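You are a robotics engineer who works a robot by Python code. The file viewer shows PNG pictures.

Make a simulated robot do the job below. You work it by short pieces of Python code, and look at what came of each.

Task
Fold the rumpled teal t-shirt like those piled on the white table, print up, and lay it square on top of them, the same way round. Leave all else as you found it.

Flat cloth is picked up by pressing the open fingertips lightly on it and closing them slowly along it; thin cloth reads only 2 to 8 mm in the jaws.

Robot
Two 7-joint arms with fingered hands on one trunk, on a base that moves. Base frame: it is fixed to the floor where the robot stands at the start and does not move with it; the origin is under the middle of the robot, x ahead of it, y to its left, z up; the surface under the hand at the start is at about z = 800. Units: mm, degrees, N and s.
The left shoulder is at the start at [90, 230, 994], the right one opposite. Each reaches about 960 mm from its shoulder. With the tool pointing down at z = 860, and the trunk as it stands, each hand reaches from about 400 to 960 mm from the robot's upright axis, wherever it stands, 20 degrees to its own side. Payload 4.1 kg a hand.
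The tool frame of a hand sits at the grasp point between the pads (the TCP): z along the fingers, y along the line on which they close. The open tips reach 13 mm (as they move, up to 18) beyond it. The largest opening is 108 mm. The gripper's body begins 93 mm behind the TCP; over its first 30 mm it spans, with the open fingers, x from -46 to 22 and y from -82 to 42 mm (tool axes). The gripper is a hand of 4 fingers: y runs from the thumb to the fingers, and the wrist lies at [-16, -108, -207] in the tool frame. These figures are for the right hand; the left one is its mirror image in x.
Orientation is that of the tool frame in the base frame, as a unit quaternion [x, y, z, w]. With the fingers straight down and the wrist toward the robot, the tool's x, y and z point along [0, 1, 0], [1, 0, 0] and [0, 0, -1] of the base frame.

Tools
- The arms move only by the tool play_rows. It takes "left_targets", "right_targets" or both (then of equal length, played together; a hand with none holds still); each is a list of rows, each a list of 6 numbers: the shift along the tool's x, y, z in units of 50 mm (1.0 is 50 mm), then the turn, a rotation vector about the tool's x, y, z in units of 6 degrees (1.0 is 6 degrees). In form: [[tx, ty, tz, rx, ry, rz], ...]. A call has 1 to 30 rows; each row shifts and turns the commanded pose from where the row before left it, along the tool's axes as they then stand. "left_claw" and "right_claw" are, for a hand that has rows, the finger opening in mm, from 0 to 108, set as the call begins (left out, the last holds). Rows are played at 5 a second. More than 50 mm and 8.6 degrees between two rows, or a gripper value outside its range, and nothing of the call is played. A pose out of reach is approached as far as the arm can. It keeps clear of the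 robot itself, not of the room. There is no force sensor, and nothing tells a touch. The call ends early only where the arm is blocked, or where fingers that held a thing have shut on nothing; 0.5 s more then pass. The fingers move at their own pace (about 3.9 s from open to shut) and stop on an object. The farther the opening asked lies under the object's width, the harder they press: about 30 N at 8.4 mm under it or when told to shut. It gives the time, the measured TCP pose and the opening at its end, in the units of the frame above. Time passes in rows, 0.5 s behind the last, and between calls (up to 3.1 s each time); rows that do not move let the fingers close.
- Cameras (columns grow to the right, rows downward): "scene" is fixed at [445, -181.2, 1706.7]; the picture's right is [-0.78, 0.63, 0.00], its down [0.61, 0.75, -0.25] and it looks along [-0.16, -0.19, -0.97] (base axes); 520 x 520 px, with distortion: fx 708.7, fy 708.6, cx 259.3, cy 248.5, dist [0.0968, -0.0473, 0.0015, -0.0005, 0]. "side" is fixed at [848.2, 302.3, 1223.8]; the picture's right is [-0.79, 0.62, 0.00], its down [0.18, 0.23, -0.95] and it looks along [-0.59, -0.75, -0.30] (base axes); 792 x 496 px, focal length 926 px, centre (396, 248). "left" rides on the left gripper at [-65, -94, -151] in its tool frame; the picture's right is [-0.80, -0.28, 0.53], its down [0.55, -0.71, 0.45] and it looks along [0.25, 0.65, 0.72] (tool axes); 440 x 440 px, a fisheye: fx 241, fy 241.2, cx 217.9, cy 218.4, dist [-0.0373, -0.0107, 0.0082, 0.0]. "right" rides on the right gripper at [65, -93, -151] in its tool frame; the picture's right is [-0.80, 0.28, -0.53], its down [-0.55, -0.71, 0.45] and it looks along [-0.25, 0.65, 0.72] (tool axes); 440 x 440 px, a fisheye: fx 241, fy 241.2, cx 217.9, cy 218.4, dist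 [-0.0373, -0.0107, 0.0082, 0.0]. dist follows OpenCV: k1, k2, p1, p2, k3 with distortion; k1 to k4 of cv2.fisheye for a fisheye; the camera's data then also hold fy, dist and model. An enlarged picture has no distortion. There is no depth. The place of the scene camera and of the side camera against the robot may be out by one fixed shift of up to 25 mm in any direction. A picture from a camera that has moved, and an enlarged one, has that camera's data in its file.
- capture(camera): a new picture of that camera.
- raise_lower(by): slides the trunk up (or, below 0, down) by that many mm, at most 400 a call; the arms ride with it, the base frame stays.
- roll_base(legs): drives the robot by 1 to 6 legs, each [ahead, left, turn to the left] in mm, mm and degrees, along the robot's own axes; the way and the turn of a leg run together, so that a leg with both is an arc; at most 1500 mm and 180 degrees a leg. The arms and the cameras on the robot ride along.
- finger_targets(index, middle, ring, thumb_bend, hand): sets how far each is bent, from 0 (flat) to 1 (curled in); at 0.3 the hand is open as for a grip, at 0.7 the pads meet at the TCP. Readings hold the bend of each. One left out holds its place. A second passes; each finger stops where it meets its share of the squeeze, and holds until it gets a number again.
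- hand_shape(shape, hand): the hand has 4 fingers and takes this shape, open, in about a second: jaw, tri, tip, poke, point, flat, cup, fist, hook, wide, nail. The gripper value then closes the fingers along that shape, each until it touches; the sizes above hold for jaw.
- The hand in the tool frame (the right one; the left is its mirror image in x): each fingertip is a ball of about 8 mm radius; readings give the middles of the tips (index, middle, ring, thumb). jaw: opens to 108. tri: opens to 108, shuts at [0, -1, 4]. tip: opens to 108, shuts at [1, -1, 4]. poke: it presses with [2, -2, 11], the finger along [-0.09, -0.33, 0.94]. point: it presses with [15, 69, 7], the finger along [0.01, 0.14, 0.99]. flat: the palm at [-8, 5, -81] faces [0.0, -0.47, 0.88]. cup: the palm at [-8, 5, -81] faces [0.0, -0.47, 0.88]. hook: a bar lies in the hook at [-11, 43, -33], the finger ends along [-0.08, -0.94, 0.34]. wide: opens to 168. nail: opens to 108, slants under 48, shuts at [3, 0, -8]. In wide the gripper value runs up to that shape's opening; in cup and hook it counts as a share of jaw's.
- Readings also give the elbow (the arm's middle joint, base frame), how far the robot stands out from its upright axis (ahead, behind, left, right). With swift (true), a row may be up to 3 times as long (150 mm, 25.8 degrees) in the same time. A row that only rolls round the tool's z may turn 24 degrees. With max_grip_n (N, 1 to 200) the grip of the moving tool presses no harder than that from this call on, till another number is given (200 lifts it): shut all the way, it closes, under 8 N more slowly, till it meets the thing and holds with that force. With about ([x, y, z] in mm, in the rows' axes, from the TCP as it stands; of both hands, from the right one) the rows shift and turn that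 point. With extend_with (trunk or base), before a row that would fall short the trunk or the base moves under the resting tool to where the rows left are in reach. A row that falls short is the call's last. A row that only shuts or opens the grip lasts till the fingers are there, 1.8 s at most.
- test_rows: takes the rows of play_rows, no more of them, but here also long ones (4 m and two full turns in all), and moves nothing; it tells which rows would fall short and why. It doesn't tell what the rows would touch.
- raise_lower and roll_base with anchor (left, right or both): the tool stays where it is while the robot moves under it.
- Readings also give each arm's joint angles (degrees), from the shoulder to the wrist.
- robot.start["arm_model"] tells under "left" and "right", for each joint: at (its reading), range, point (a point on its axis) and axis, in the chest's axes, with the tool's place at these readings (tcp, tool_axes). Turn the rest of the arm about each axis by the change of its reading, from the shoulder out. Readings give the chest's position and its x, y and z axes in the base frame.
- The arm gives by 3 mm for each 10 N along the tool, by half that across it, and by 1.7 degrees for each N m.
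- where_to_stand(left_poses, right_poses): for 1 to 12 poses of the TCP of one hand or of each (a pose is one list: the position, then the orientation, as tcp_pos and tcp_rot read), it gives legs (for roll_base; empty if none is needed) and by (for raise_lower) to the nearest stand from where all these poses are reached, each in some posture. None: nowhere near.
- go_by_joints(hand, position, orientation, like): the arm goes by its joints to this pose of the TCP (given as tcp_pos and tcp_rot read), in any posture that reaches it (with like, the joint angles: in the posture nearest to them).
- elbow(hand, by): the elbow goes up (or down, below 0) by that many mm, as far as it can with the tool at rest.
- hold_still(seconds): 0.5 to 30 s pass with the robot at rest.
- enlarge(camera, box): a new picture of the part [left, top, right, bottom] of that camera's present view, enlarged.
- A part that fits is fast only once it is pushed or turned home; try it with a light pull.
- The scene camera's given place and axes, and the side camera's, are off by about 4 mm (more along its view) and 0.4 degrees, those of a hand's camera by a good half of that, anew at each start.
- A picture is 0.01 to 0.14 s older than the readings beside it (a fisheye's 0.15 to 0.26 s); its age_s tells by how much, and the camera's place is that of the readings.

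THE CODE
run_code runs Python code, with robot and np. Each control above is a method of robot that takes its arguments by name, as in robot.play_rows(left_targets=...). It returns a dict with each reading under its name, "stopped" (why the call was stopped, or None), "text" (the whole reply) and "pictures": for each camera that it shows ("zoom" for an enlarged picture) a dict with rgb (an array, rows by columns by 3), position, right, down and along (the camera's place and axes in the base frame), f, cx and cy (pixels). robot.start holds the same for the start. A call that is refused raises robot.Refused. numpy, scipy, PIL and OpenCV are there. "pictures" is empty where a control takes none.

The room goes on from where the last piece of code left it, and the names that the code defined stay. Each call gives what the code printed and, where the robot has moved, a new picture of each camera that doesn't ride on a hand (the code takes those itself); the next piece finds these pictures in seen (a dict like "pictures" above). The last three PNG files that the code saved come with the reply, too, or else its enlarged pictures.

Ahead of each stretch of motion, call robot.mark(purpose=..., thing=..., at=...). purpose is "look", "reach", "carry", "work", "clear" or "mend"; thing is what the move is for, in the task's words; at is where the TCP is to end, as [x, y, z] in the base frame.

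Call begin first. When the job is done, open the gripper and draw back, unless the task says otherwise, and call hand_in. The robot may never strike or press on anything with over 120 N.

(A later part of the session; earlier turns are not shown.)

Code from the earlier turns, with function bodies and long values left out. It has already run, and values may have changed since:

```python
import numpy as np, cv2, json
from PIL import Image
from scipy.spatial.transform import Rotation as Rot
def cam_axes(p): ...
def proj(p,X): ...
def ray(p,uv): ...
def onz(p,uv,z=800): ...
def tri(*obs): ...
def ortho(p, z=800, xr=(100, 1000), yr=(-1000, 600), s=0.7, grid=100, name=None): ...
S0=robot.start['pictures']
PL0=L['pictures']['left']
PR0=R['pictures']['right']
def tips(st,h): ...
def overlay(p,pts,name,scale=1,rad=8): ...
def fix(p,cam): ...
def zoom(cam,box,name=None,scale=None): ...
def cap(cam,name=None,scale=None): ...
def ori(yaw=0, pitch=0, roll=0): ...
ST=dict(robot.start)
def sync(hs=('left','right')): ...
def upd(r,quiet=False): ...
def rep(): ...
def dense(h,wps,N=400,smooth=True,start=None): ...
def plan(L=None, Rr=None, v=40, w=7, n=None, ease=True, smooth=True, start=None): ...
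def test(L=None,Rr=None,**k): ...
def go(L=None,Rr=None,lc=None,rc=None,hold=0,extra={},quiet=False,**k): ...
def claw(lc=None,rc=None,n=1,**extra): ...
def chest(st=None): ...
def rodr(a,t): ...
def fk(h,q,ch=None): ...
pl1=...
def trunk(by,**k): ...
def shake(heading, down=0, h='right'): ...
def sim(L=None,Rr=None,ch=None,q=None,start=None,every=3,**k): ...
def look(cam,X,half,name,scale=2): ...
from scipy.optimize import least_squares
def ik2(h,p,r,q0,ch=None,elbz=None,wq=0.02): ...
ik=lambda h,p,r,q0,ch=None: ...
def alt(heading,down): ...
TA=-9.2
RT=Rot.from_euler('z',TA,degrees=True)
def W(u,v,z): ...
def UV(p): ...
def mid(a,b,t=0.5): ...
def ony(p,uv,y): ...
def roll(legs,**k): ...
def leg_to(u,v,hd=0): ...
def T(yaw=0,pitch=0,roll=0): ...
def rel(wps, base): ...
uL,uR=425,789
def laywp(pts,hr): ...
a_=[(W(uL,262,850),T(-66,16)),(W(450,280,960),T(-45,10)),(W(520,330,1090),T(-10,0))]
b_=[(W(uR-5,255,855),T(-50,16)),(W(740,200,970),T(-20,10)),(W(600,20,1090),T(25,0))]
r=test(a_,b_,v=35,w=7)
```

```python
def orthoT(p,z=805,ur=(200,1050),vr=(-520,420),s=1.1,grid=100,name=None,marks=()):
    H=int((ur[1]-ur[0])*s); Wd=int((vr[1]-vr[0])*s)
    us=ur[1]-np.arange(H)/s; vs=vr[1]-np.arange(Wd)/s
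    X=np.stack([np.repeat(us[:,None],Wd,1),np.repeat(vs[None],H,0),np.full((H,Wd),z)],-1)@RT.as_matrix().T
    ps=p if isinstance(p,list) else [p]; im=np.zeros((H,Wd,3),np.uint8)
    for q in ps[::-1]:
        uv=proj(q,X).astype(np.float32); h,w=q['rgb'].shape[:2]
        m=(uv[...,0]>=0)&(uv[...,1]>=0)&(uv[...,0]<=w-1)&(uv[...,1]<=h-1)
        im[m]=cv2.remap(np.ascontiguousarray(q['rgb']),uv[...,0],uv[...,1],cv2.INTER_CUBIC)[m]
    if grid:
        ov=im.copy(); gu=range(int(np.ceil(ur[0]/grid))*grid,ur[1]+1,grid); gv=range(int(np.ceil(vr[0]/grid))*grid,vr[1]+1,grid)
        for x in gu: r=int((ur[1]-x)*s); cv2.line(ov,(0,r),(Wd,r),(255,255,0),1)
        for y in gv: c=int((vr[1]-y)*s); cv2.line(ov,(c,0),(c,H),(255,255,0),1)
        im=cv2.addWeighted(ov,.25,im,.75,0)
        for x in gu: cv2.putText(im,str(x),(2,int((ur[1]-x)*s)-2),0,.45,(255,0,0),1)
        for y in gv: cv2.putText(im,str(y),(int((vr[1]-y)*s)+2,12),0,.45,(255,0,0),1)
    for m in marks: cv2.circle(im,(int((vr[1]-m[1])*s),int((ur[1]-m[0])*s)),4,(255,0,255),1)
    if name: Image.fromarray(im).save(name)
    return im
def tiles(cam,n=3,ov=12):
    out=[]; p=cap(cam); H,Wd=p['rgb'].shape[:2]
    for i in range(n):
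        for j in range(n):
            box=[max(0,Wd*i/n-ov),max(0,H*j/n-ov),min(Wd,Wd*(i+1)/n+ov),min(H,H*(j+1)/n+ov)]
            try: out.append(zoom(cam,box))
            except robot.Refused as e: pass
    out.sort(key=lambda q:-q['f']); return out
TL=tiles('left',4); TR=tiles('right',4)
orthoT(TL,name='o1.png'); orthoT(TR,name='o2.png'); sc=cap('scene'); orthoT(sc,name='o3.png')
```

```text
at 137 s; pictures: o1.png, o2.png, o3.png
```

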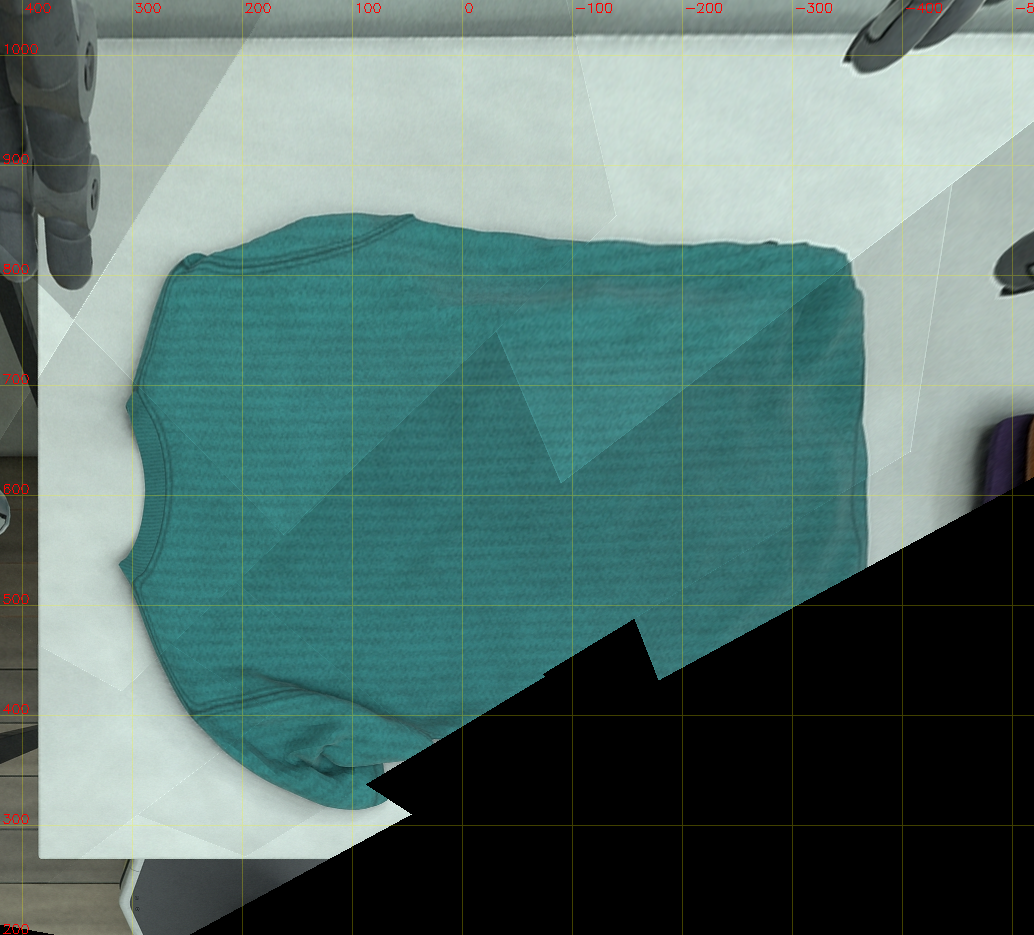

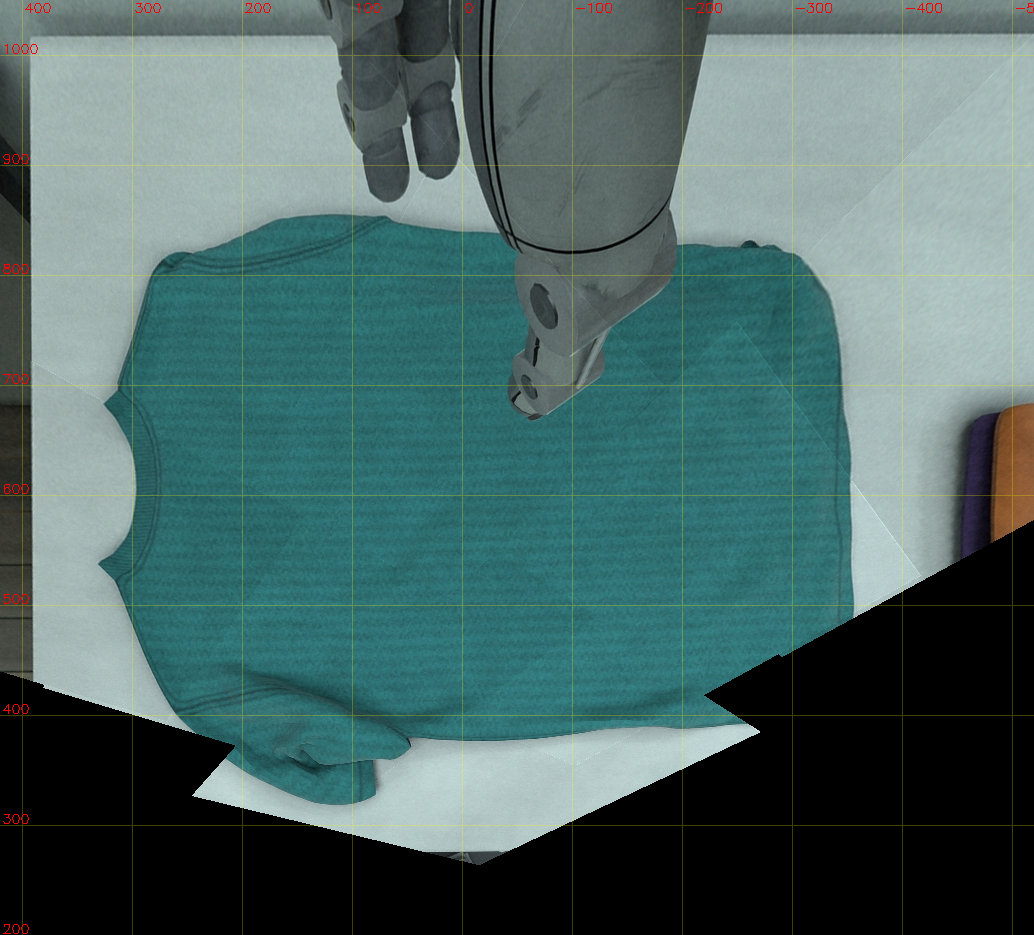

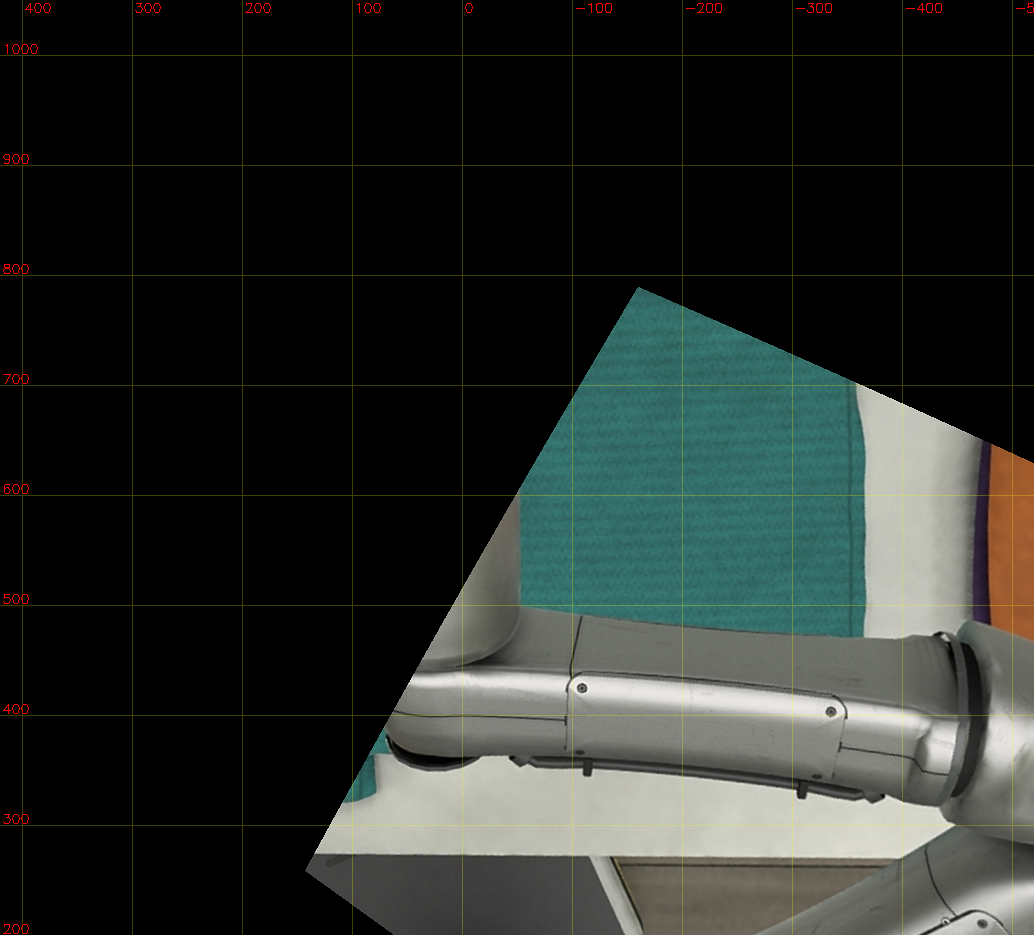

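```python
pl=cap('left',None,2); pr=cap('right',None,2)
za=zoom('left',[280,55,430,190],'z1.png',2); zb=zoom('right',[120,150,250,270],'z2.png',2); zc=zoom('right',[225,290,305,400],'z3.png',2)
print('neck near',tri((pl,(611,591)),(pr,(61,380))),'neck far',tri((pl,(533,482)),(pr,(176,335))))
print('table corner',tri((pl,(399,346)),(pr,(353,244))))
```

```text
neck near (array([575.6, 221.4, 832.6]), [3.364439803006534, 3.3644398030063956]) neck far (array([707.4, 193.4, 836.9]), [2.099964479453625, 2.099964479453673])
table corner (array([947.1, 171.2, 892. ]), [2.369678571333313, 2.3696785713331763])
at 137 s; pictures: z1.png, z2.png, z3.png
```

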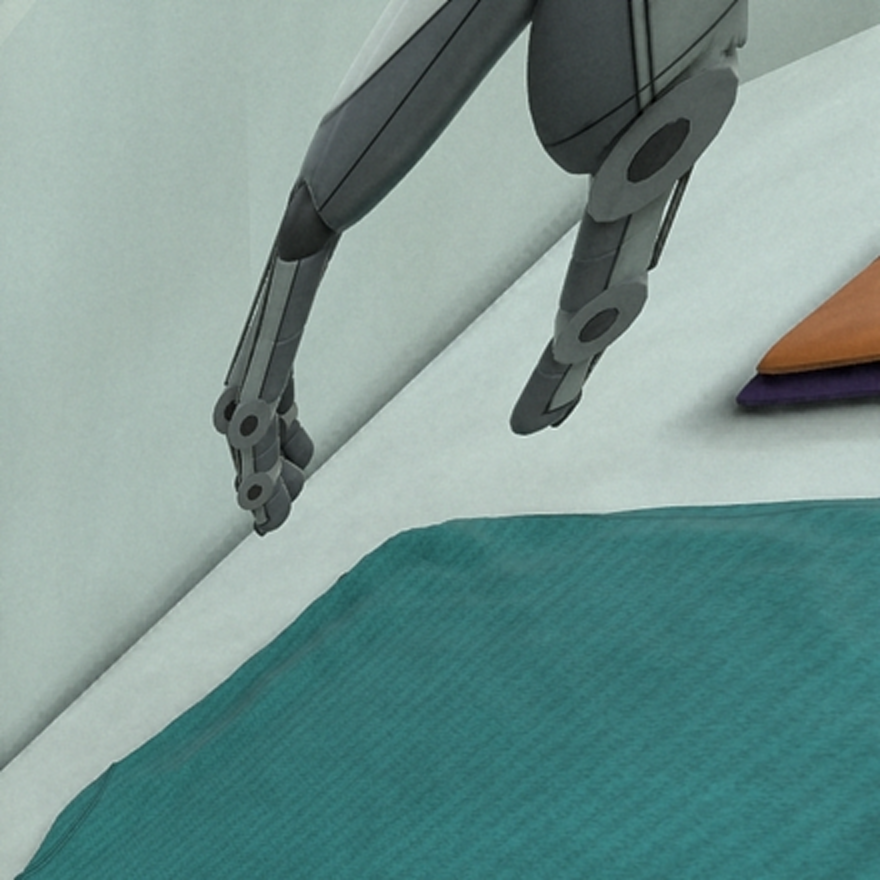

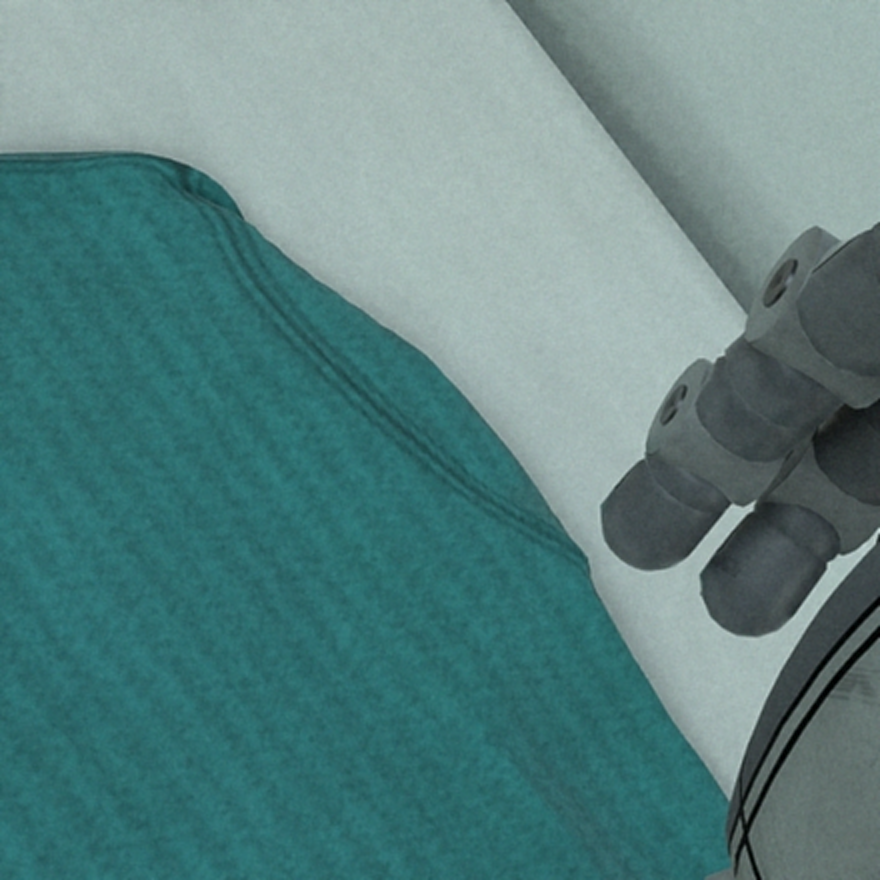

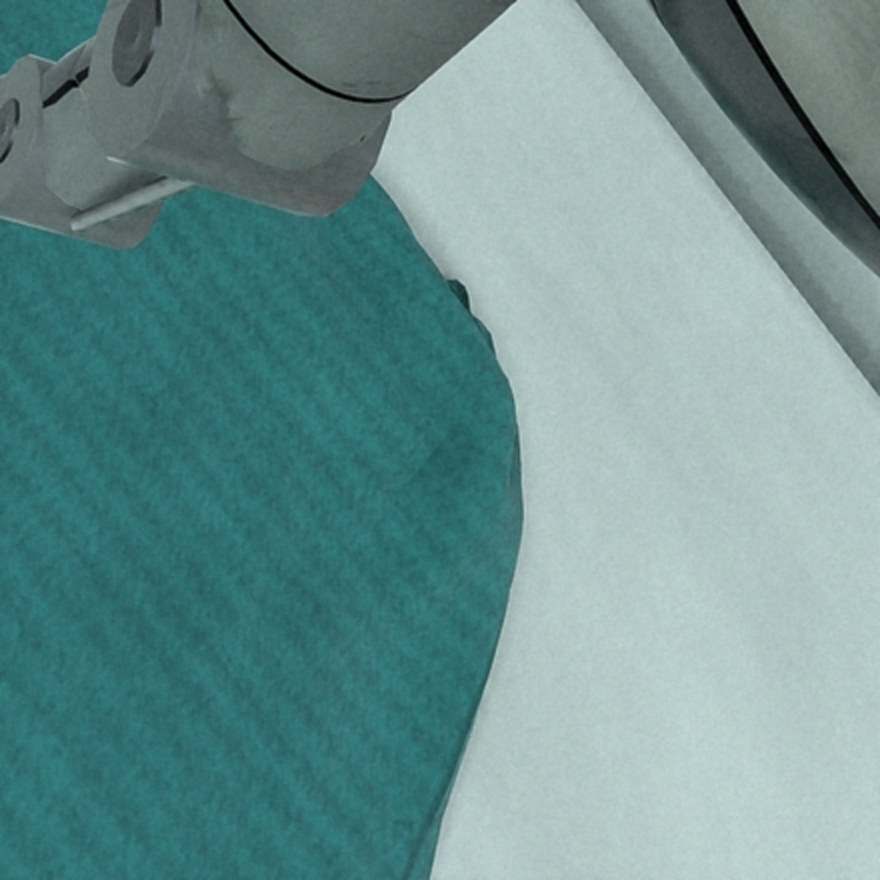

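```python
CAL=[]
def keep(p,cam): CAL.append((cam,p))
keep(PL0,'left'); keep(PR0,'right'); keep(pl1,'left'); keep(pl,'left'); keep(pr,'right')
B=(60,-50,0)
a_=[(W(790,175,930),T(0,10)),(W(826,170,812),T(0,10))]
b_=[(W(780,-250,930),T(0,10)),(W(815,-250,812),T(0,10))]
sim(rel(a_,B),rel(b_,B),v=35,every=3); r=test(rel(a_,B),rel(b_,B),v=35)
```

```text
left 2 [ 589.6  340.6 1066.5] q [ 93.  63. -64. 120.  78. -73.  56.] e 0.0 elb [ 255.  625. 1188.] wr [ 477.  376. 1269.]
left 5 [ 620.7  439.7 1014.4] q [ 84.  68. -67. 117.  66. -68.  59.] e 0.0 elb [ 222.  655. 1152.] wr [ 492.  450. 1209.]
left 8 [651.6 490.4 947. ] q [ 76.  66. -70. 113.  50. -66.  70.] e 0.0 elb [ 225.  659. 1107.] wr [ 512.  473. 1134.]
left 11 [682.1 498.2 858.5] q [ 69.  60. -74. 105.  39. -62.  75.] e 0.0 elb [ 246.  647. 1053.] wr [ 541.  475. 1043.]
left 13 [694.8 499.  812. ] q [ 66.  57. -75. 100.  34. -58.  76.] e 0.0 elb [ 255.  638. 1025.] wr [553. 475. 997.]
right 2 [ 650.   -17.  1066.5] q [ 128.   84. -112.  131.   79.  -60.   76.] e 0.0 elb [ 386. -370. 1295.] wr [ 542.  -65. 1269.]
right 5 [ 710.7   43.7 1014.4] q [ 118.   73. -113.  123.   65.  -54.   86.] e 0.0 elb [ 447. -310. 1283.] wr [ 591.   -7. 1209.]
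right 8 [757.4  78.7 947. ] q [ 108.   65. -113.  115.   50.  -50.   95.] e 0.0 elb [ 492. -271. 1241.] wr [ 627.   25. 1134.]
right 11 [790.3  90.7 858.5] q [  97.   58. -113.  107.   38.  -47.  101.] e 0.0 elb [ 523. -247. 1180.] wr [ 658.   36. 1044.]
right 13 [800.   92.3 812. ] q [  92.   56. -113.  102.   33.  -45.  103.] e 0.0 elb [ 533. -239. 1146.] wr [667.  37. 997.]
14 rows: every row is in reach
left fingertips at the last pose, as now bent (base frame): [[737.0, 503.0, 814.0], [732.0, 521.0, 814.0], [727.0, 539.0, 818.0], [653.0, 494.0, 800.0]]
right fingertips at the last pose, as now bent (base frame): [[838.0, 114.0, 815.0], [843.0, 96.0, 815.0], [849.0, 79.0, 819.0], [761.0, 78.0, 801.0]]
at 137 s; pictures: scene, side
```

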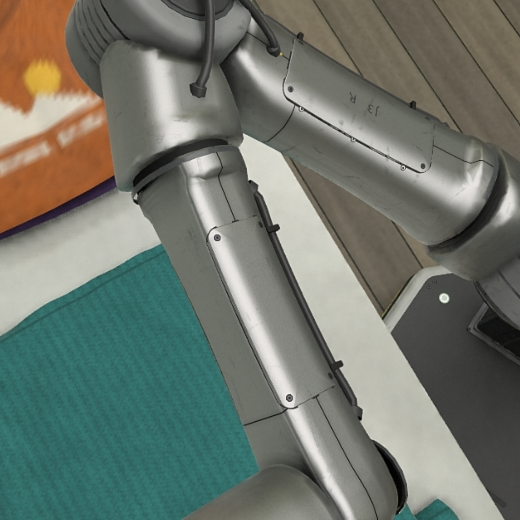

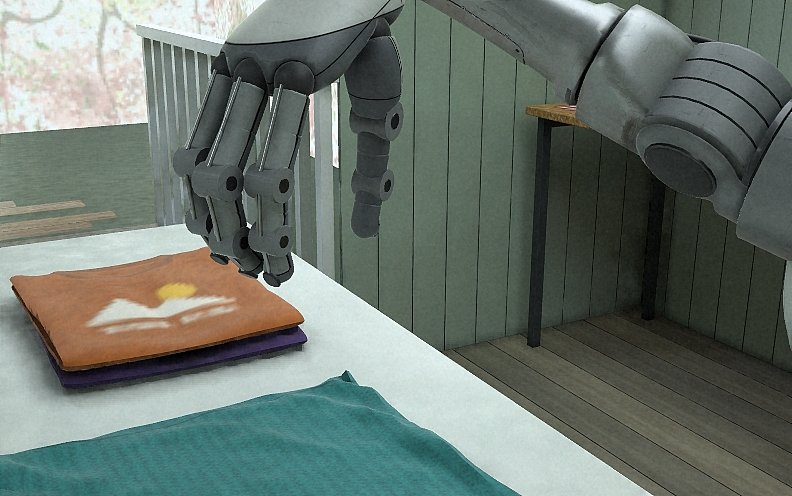

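```python
robot.mark(purpose='reach',thing='far side of the teal t-shirt',at=[float(x) for x in W(826,165,812)])
roll([leg_to(60,-50,0)])
a_=[(W(730,120,1010),T(-5,0)),(W(815,165,905),T(0,-3))]
b_=[(W(700,-290,1010),T(0,0)),(W(805,-245,905),T(0,-3))]
r=test(a_,b_,v=35)
if 'every row' in r['text']:
    go(a_,b_,v=35,lc=62,rc=62)
    pl=cap('left','left.png',2); pr=cap('right','right.png',2); keep(pl,'left'); keep(pr,'right')
```

```text
t 138.7 base [49.0, -62.2, -9.9] chest z 1064.1
  left [618.2, -141.8, 1089.3] err [0. 0. 0.] 0.0 open 67.7 q [98.9, 55.3, -62.2, 120.8, 84.1, -75.4, 56.9] elb [519.0, 279.0, 1213.0]
  right [506.8, -441.1, 1090.1] err [0. 0. 0.] 0.0 open 70.0 q [136.0, 95.4, -110.7, 137.9, 88.1, -68.4, 68.8] elb [119.0, -644.0, 1275.0]
12 rows: every row is in reach
left fingertips at the last pose, as now bent (base frame): [[871.0, 15.0, 899.0], [874.0, 33.0, 899.0], [878.0, 52.0, 903.0], [789.0, 43.0, 904.0]]
right fingertips at the last pose, as now bent (base frame): [[798.0, -370.0, 898.0], [795.0, -389.0, 898.0], [793.0, -407.0, 902.0], [712.0, -371.0, 903.0]]
t 142.1 base [49.0, -62.0, -9.8] chest z 1063.1
  left [830.9, 30.9, 904.7] err [ 0.  -1.7 -0.3] 0.2 open 61.6 q [79.9, 59.1, -73.6, 99.3, 63.2, -68.8, 63.6] elb [518.0, 332.0, 1107.0]
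  right [756.3, -372.9, 903.6] err [ 0.8 -2.3 -1.4] 0.1 open 61.7 q [107.5, 55.4, -113.7, 100.8, 72.8, -46.1, 77.7] elb [372.0, -536.0, 1234.0]
at 142 s; pictures: scene, side, left.png, right.png
```

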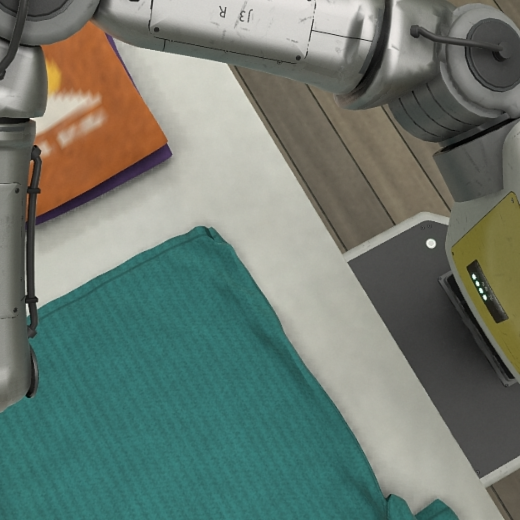

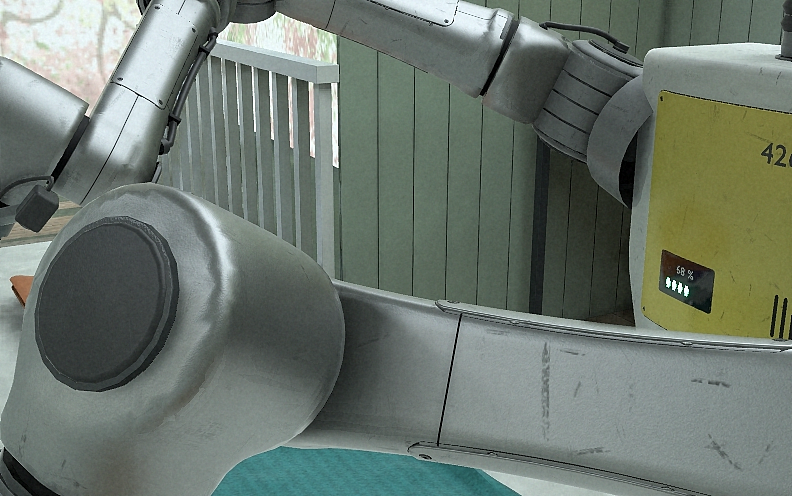

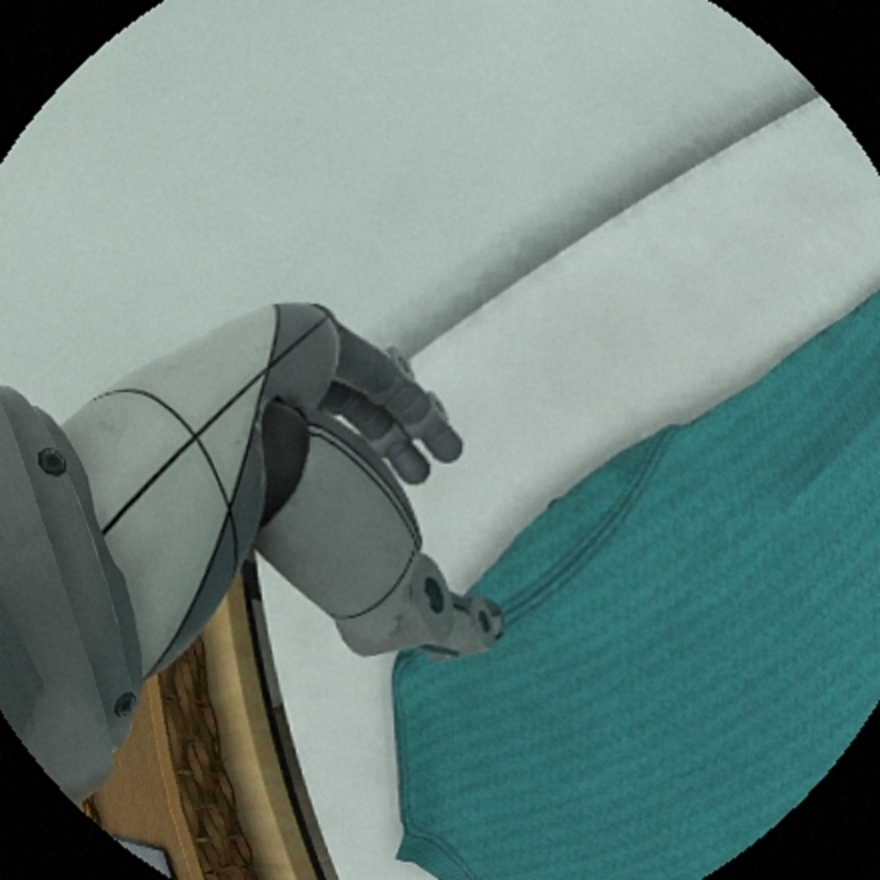

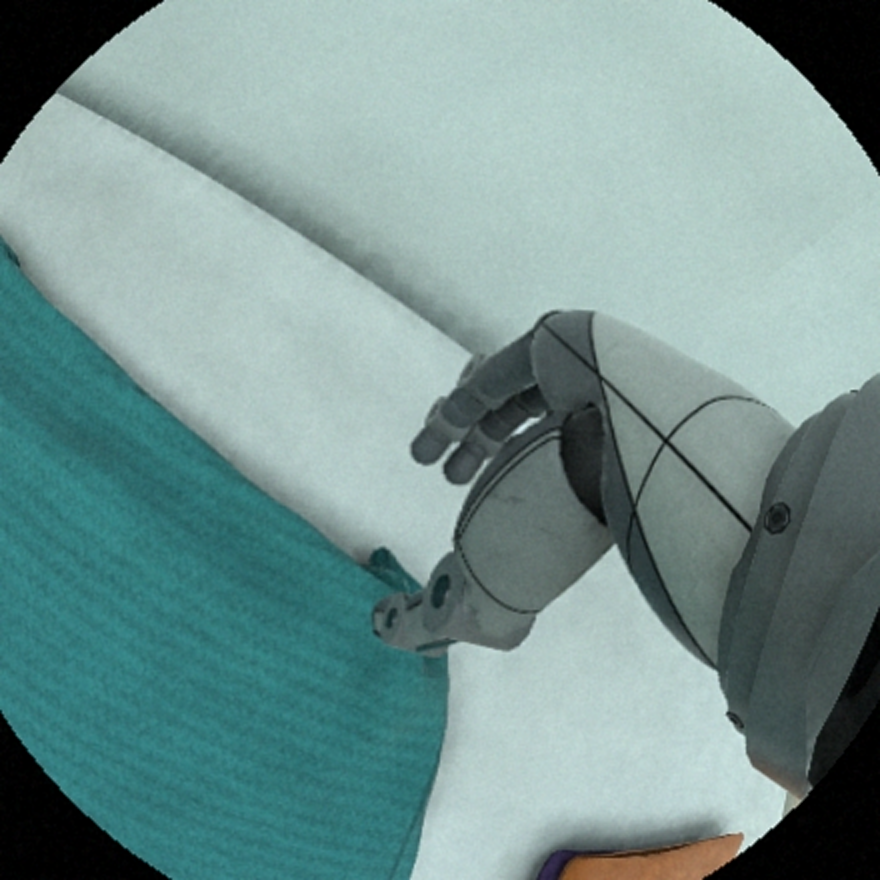

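```python
from scipy.ndimage import map_coordinates, gaussian_filter
keep(fix(S0['scene'],'scene'),'scene'); keep(cap('scene'),'scene'); keep(fix(S0['side'],'side'),'side'); keep(fix(seen['side'],'side'),'side')
def adj(p,e):
    q=dict(p); A=cam_axes(p); U,_,Vt=np.linalg.svd(A); A=U@Vt
    q['position']=np.array(p['position'],float)+A.T@e[:3]
    A2=Rot.from_rotvec(np.radians(e[3:])).as_matrix().T@A
    q['right'],q['down'],q['along']=A2; return q
def edge_pts(tp,k,t):
    zt,ang,un,uf,vl,vr=tp; Rz=Rot.from_euler('z',ang,degrees=True)
    if k<2: P=np.stack([np.full_like(t,(un,uf)[k]),t,np.full_like(t,zt)],1); n=np.array([(-1,1)[k],0,0.])
    else: P=np.stack([t,np.full_like(t,(vl,vr)[k-2]),np.full_like(t,zt)],1); n=np.array([0,(1,-1)[k-2],0.])
    return Rz.apply(P),Rz.apply(n)
def find_edges(p,tp,Rr=9):
    g=gaussian_filter(p['rgb'].astype(float).mean(2),0.8); rgb=p['rgb'].astype(float); H,Wd=g.shape; out=[]
    sc_=Wd/440 if p.get('model')=='fisheye' else 1.3
    for k in range(4):
        t=np.arange(tp[5]+20,tp[4]-20,25.) if k<2 else np.arange(tp[2]+20,tp[3]-20,25.)
        P,n=edge_pts(tp,k,t); a=proj(p,P); b=proj(p,P+n*2); c=proj(p,edge_pts(tp,k,t+2)[0])
        for i in range(len(t)):
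            if a[i,0]<-100 or b[i,0]<-100: continue
            tg=c[i]-a[i]; tg/=np.linalg.norm(tg); nn=np.array([-tg[1],tg[0]]); nn*=np.sign(nn@(b[i]-a[i]))
            s=np.arange(-Rr*sc_,Rr*sc_,0.25); xy=a[i]+s[:,None]*nn
            if xy.min()<2 or xy[:,0].max()>Wd-3 or xy[:,1].max()>H-3: continue
            if p.get('model')=='fisheye' and np.linalg.norm(a[i]-[p['cx'],p['cy']])>0.98*p['f']*1.0: continue
            v=map_coordinates(g,[xy[:,1],xy[:,0]],order=1); d=np.gradient(v)*4; j=np.argmin(d)
            if j<12 or j>len(s)-6 or d[j]>-4/sc_: continue
            ins=v[:j-8]
            if len(ins)<4 or ins.min()<140 or ins.std()>6: continue
            out.append((k,xy[j]))
    return out
cams=['left','right','scene','side']
tp=np.array([800,TA,273,1025,390,-1105.]); E=np.zeros((4,6))
def sun(p):
    rgb=p['rgb'].astype(float); uv=proj(p,np.array([397,-709,830.]))
    if uv[0]<0: return None
    yy,xx=np.mgrid[:rgb.shape[0],:rgb.shape[1]]
    m=(rgb[...,1]>0.72*rgb[...,0])&(rgb[...,2]<0.55*rgb[...,0])&(rgb[...,0]>140)&(np.hypot(xx-uv[0],yy-uv[1])<45)
    return np.array([xx[m].mean(),yy[m].mean()]) if m.sum()>30 else None
SUN=[sun(p) for c,p in CAL]; print([(c,s) for (c,p),s in zip(CAL,SUN)])
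SUN[8]=None
sunX=np.array([397,-709,830.])
for it in range(3):
    OBS=[find_edges(adj(p,E[cams.index(c)]),tp,9 if it==0 else 5) for c,p in CAL]
    RAYS=[]
    for (c,p),ob,s in zip(CAL,OBS,SUN):
        A=cam_axes(p); RAYS.append((np.array([ray(p,uv)@A.T for k,uv in ob]).reshape(-1,3),np.array([k for k,uv in ob],int),None if s is None else ray(p,s)@A.T))
    def res(x):
        tp=x[:6]; sx=x[6:9]; E=x[9:].reshape(4,6); out=[]
        for (c,p),(D,K,s) in zip(CAL,RAYS):
            q=adj(p,E[cams.index(c)]); A=cam_axes(q); o=q['position']; Dw=D@A
            for k in range(4):
                if (K==k).any():
                    P,_=edge_pts(tp,k,np.array([0.,500.])); n=np.cross(P[0]-o,P[1]-o); n/=np.linalg.norm(n)
                    out.append(np.degrees(Dw[K==k]@n)/0.12/np.sqrt(max(1,(K==k).sum()/4)))
            if s is not None:
                d=sx-o; d/=np.linalg.norm(d); out.append(np.degrees(np.cross(d,s@A))/0.15)
        sg=np.array([[1.5]*3+[.2]*3]*2+[[4]*3+[.4]*3]*2)
        return np.concatenate(out+[(E/sg).ravel()])
    s_=least_squares(res,np.r_[tp,sunX,E.ravel()],loss='soft_l1'); tp=s_.x[:6]; sunX=s_.x[6:9]; E=s_.x[9:].reshape(4,6)
    print([[sum(k==j for k,_ in ob) for j in range(4)] for ob in OBS],np.array2string(tp,precision=2),sunX,round(s_.cost,1))
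print(np.array2string(E,precision=2)); print('sd',np.sqrt(np.diag(np.linalg.inv(s_.jac.T@s_.jac)))[:9])
```

```text
[('left', None), ('right', array([283.5, 364.3])), ('left', array([520.5, 170.8])), ('left', None), ('right', None), ('left', None), ('right', None), ('scene', array([42.4, 79.2])), ('scene', array([53.3, 78.7])), ('side', array([182.4, 286.3])), ('side', None)]
[[0, 26, 15, 0], [0, 33, 1, 0], [17, 27, 0, 21], [0, 37, 21, 0], [0, 36, 21, 0], [0, 15, 11, 0], [0, 15, 0, 0], [26, 0, 0, 0], [27, 0, 0, 0], [24, 0, 0, 3], [1, 0, 0, 2]] [  794.81    -9.04   260.92  1028.44   390.74 -1071.26] [ 393.1 -693.2  840.2] 40.8
[[0, 27, 15, 0], [0, 33, 1, 4], [20, 25, 0, 21], [0, 35, 20, 0], [0, 41, 21, 0], [0, 19, 11, 0], [0, 19, 0, 0], [24, 0, 0, 0], [27, 0, 0, 0], [23, 0, 0, 4], [1, 0, 0, 3]] [  793.82    -9.02   260.69  1028.28   390.2  -1064.62] [ 392.6 -697.6  836.7] 24.9
[[0, 26, 15, 0], [0, 33, 1, 6], [20, 23, 0, 21], [0, 35, 20, 0], [0, 41, 21, 0], [0, 18, 12, 0], [0, 19, 0, 0], [26, 0, 0, 0], [28, 0, 0, 0], [22, 0, 0, 4], [0, 0, 0, 3]] [  793.86    -9.03   260.59  1028.41   390.   -1064.7 ] [ 392.6 -697.5  837. ] 19.2
[[-0.72  1.24  0.35 -0.38  0.05  0.03]
 [ 1.9   4.98 -0.28 -0.27  0.22  0.04]
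 [ 1.99  0.01 -0.11 -0.05  0.39 -0.61]
 [ 1.31 -1.17 -0.32  0.04  0.28 -0.41]]
sd [2.  0.1 2.5 1.8 1.6 5.9 1.8 4.8 3.8]
at 142 s; pictures: none, as the robot has not moved
```

```python
EC=E.copy()
def C(p,cam): return adj(p,EC[cams.index(cam)])
def ctiles(cam,n=4): return [C(p,cam) for p in tiles(cam,n)]
TL=ctiles('left'); TR=ctiles('right')
orthoT(TL,z=806,ur=(680,920),vr=(-40,360),s=2.5,grid=50,name='o1.png'); orthoT(TR,z=806,ur=(680,920),vr=(-420,-20),s=2.5,grid=50,name='o2.png')
# heights from two views of each camera
for nm,obs in(('armpit',((C(CAL[3][1],'left'),(603,267)),(C(pl,'left'),(672,426)))),('neck far',((C(CAL[3][1],'left'),(533,482)),(C(pl,'left'),(397,858)),(C(CAL[4][1],'right'),(176,335)))),('nub',((C(CAL[4][1],'right'),(556,671)),(C(pr,'right'),(380,550))))):
    X,e=tri(*obs); print(nm,UV(X),e)
```

```text
armpit [838.7  54.7 814.4] [2.4668830438347773, 2.466883043834547]
neck far [673.  306.3 820.8] [1.8174970751042872, 1.9341008091486083, 3.0294331412806224]
nub [ 828.6 -268.   802.3] [0.14268818004235348, 0.14268818004223052]
at 142 s; pictures: o1.png, o2.png
```

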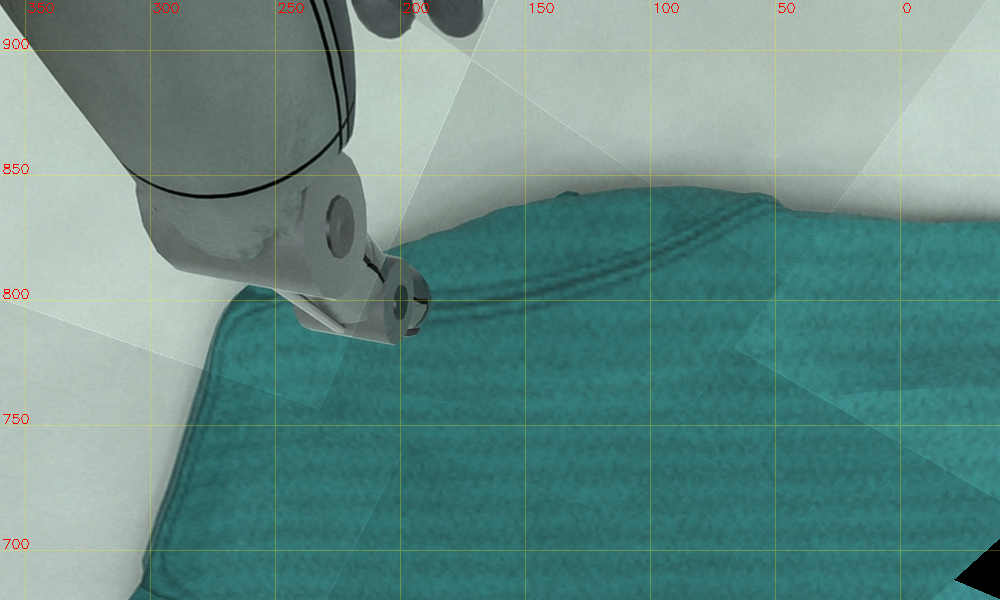

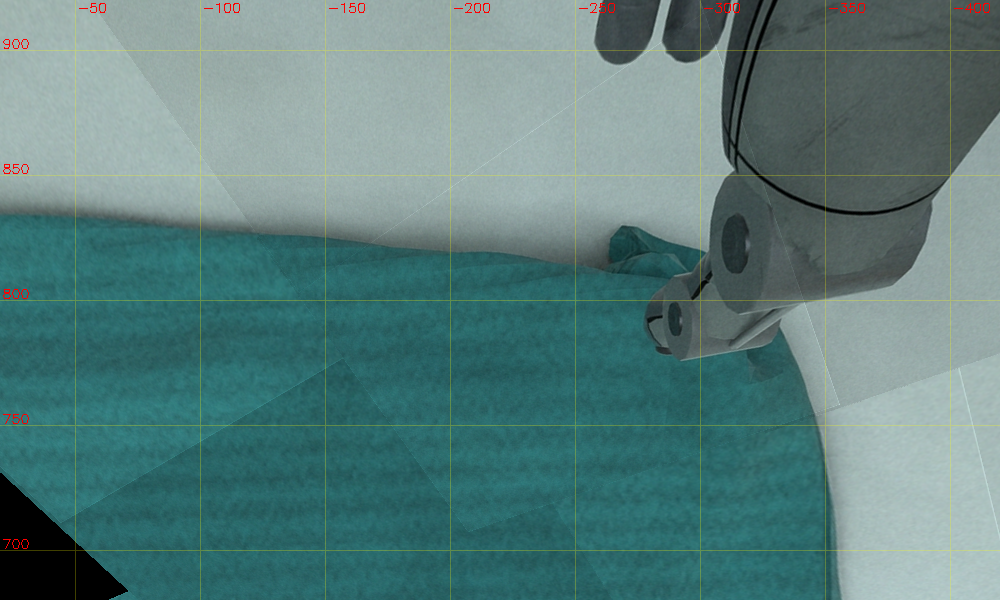

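```python
gl=W(825,168,808); gr=W(810,-216,808)
go([(W(824,168,850),T(0,-4)),(gl,T(0,-4))],[(W(809,-220,850),T(0,-4)),(gr,T(0,-4))],v=16,lc=42,rc=42)
for h in('left','right'): print(h,ST[h+'_bend'],ST[h+'_fingertips']); print(np.array([UV(x) for x in tips(ST,h)]))
za=zoom('left',[160,190,320,350],'z1.png',2); zb=zoom('right',[120,190,280,350],'z2.png',2)
```

```text
t 144.0 base [49.1, -62.1, -9.8] chest z 1065.5
  left [841.1, 31.6, 814.2] err [-0.1 -2.3  6.2] 0.6 open 42.8 q [73.0, 54.8, -76.9, 94.1, 56.6, -62.2, 65.2] elb [524.0, 321.0, 1059.0]
  right [765.6, -345.4, 815.0] err [ 0.6 -2.7  7. ] 0.9 open 41.0 q [98.6, 48.6, -114.3, 96.9, 61.4, -43.7, 87.4] elb [409.0, -519.0, 1178.0]
left [0.55, 0.55, 0.54, 0.54] [[-9.0, 28.8, 3.3], [9.8, 29.3, 4.0], [27.9, 29.7, 0.3], [2.2, -29.1, 3.0]]
[[853.8 156.8 809.1]
 [854.1 175.6 808.2]
 [854.7 193.7 811.8]
 [796.  167.7 813.1]]
right [0.55, 0.55, 0.54, 0.56] [[7.9, 27.9, 4.2], [-10.0, 28.9, 4.5], [-27.7, 29.4, 0.1], [-2.5, -29.2, 2.8]]
[[ 838.6 -210.7  809.3]
 [ 839.6 -228.6  808.9]
 [ 840.3 -246.3  813.3]
 [ 781.7 -221.   813.8]]
at 144 s; pictures: scene, side, z1.png, z2.png
```

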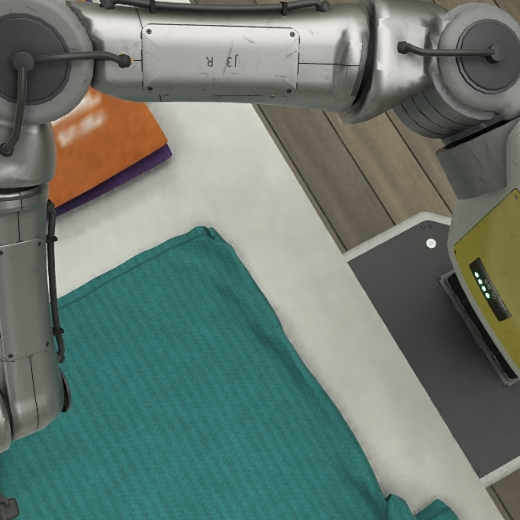

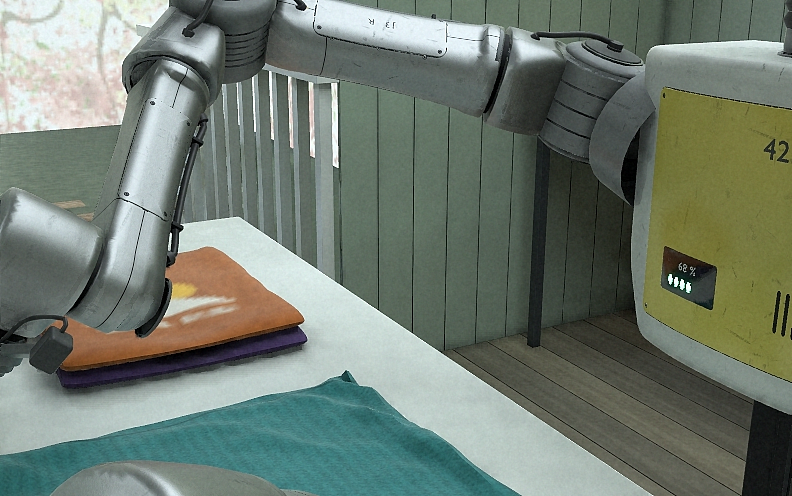

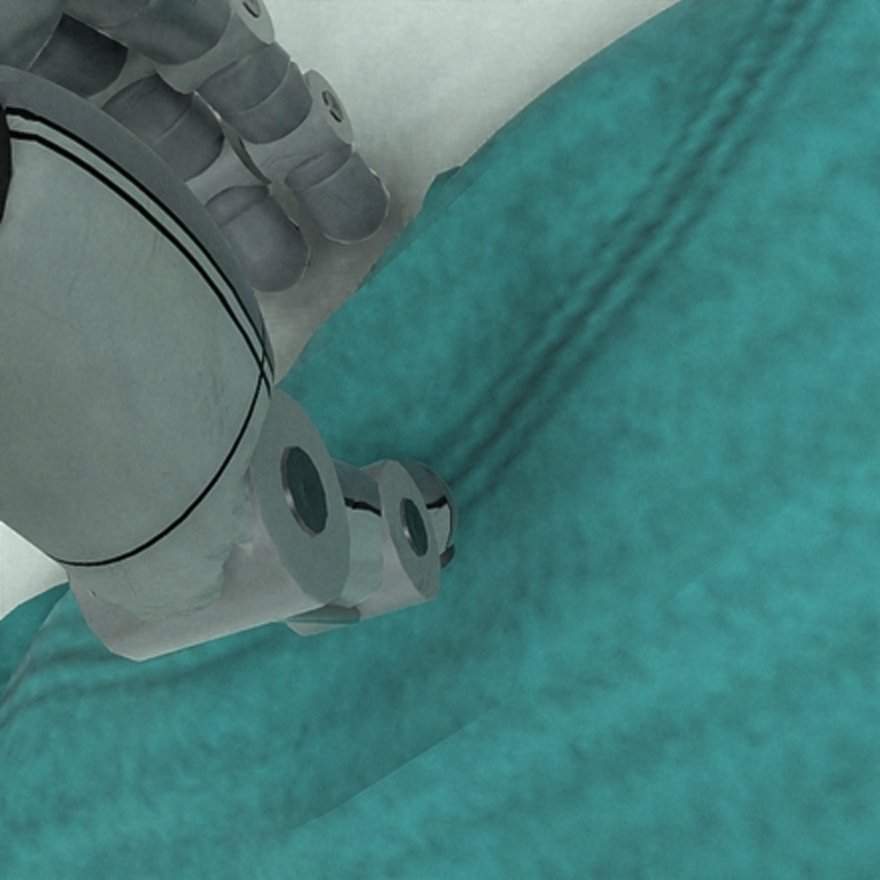

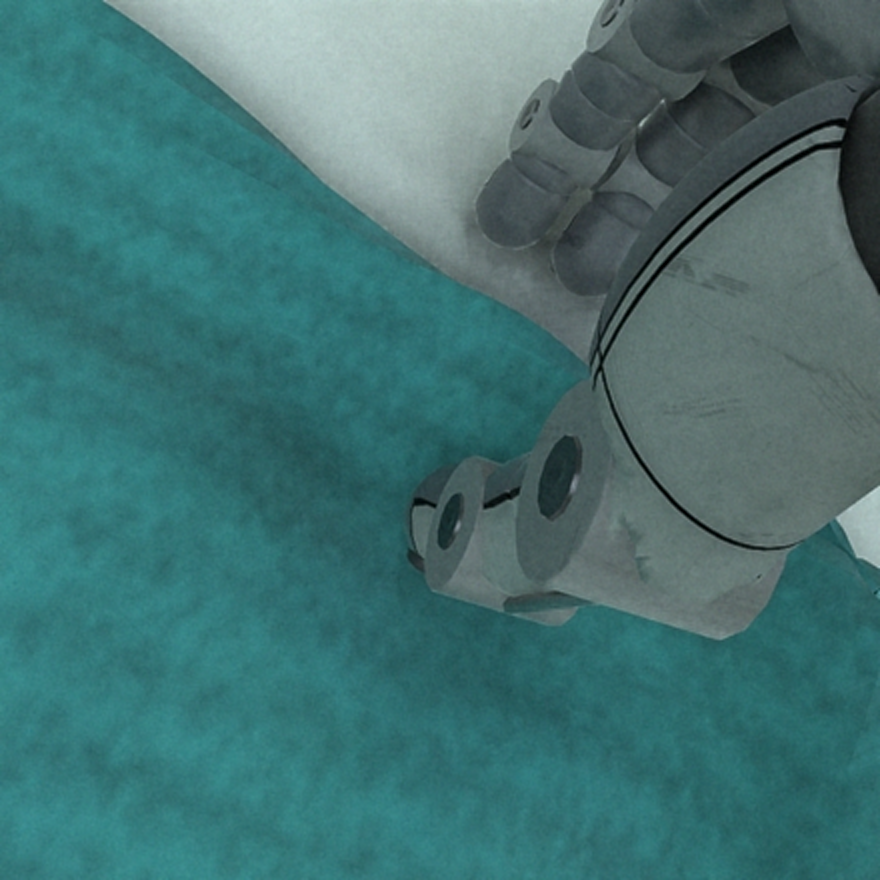

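```python
gl=W(815,168,813); gr=W(800,-216,813.5)
go([(W(823,168,813),None),(gl,T(0,-3))],[(W(808,-216,813.5),None),(gr,T(0,-3))],n=7,ease=False,lc=0,rc=0,hold=2)
for h in('left','right'): print(h,ST[h+'_fingertips'])
za=zoom('left',[160,190,320,350],'z1.png',2); zb=zoom('right',[120,190,280,350],'z2.png',2)
```

```text
t 146.5 base [49.0, -62.1, -9.8] chest z 1065.0
  left [831.3, 34.0, 816.4] err [-0.1 -1.5  3.4] 0.5 open 0.0 q [72.5, 56.3, -76.5, 97.3, 55.1, -63.0, 67.1] elb [519.0, 331.0, 1060.0]
  right [755.2, -342.4, 815.4] err [ 0.  -1.3  1.9] 0.4 open 0.0 q [99.3, 49.7, -115.0, 99.7, 59.8, -43.8, 89.7] elb [404.0, -524.0, 1183.0]
left [[-8.9, 3.0, 3.5], [9.1, 1.4, 5.1], [27.0, 0.4, 0.3], [-0.1, -15.4, 3.0]]
right [[10.6, 4.5, 5.1], [-10.7, 3.8, 5.2], [-27.2, 0.2, -0.1], [1.2, -6.8, 4.1]]
at 147 s; pictures: scene, side, z1.png, z2.png
```

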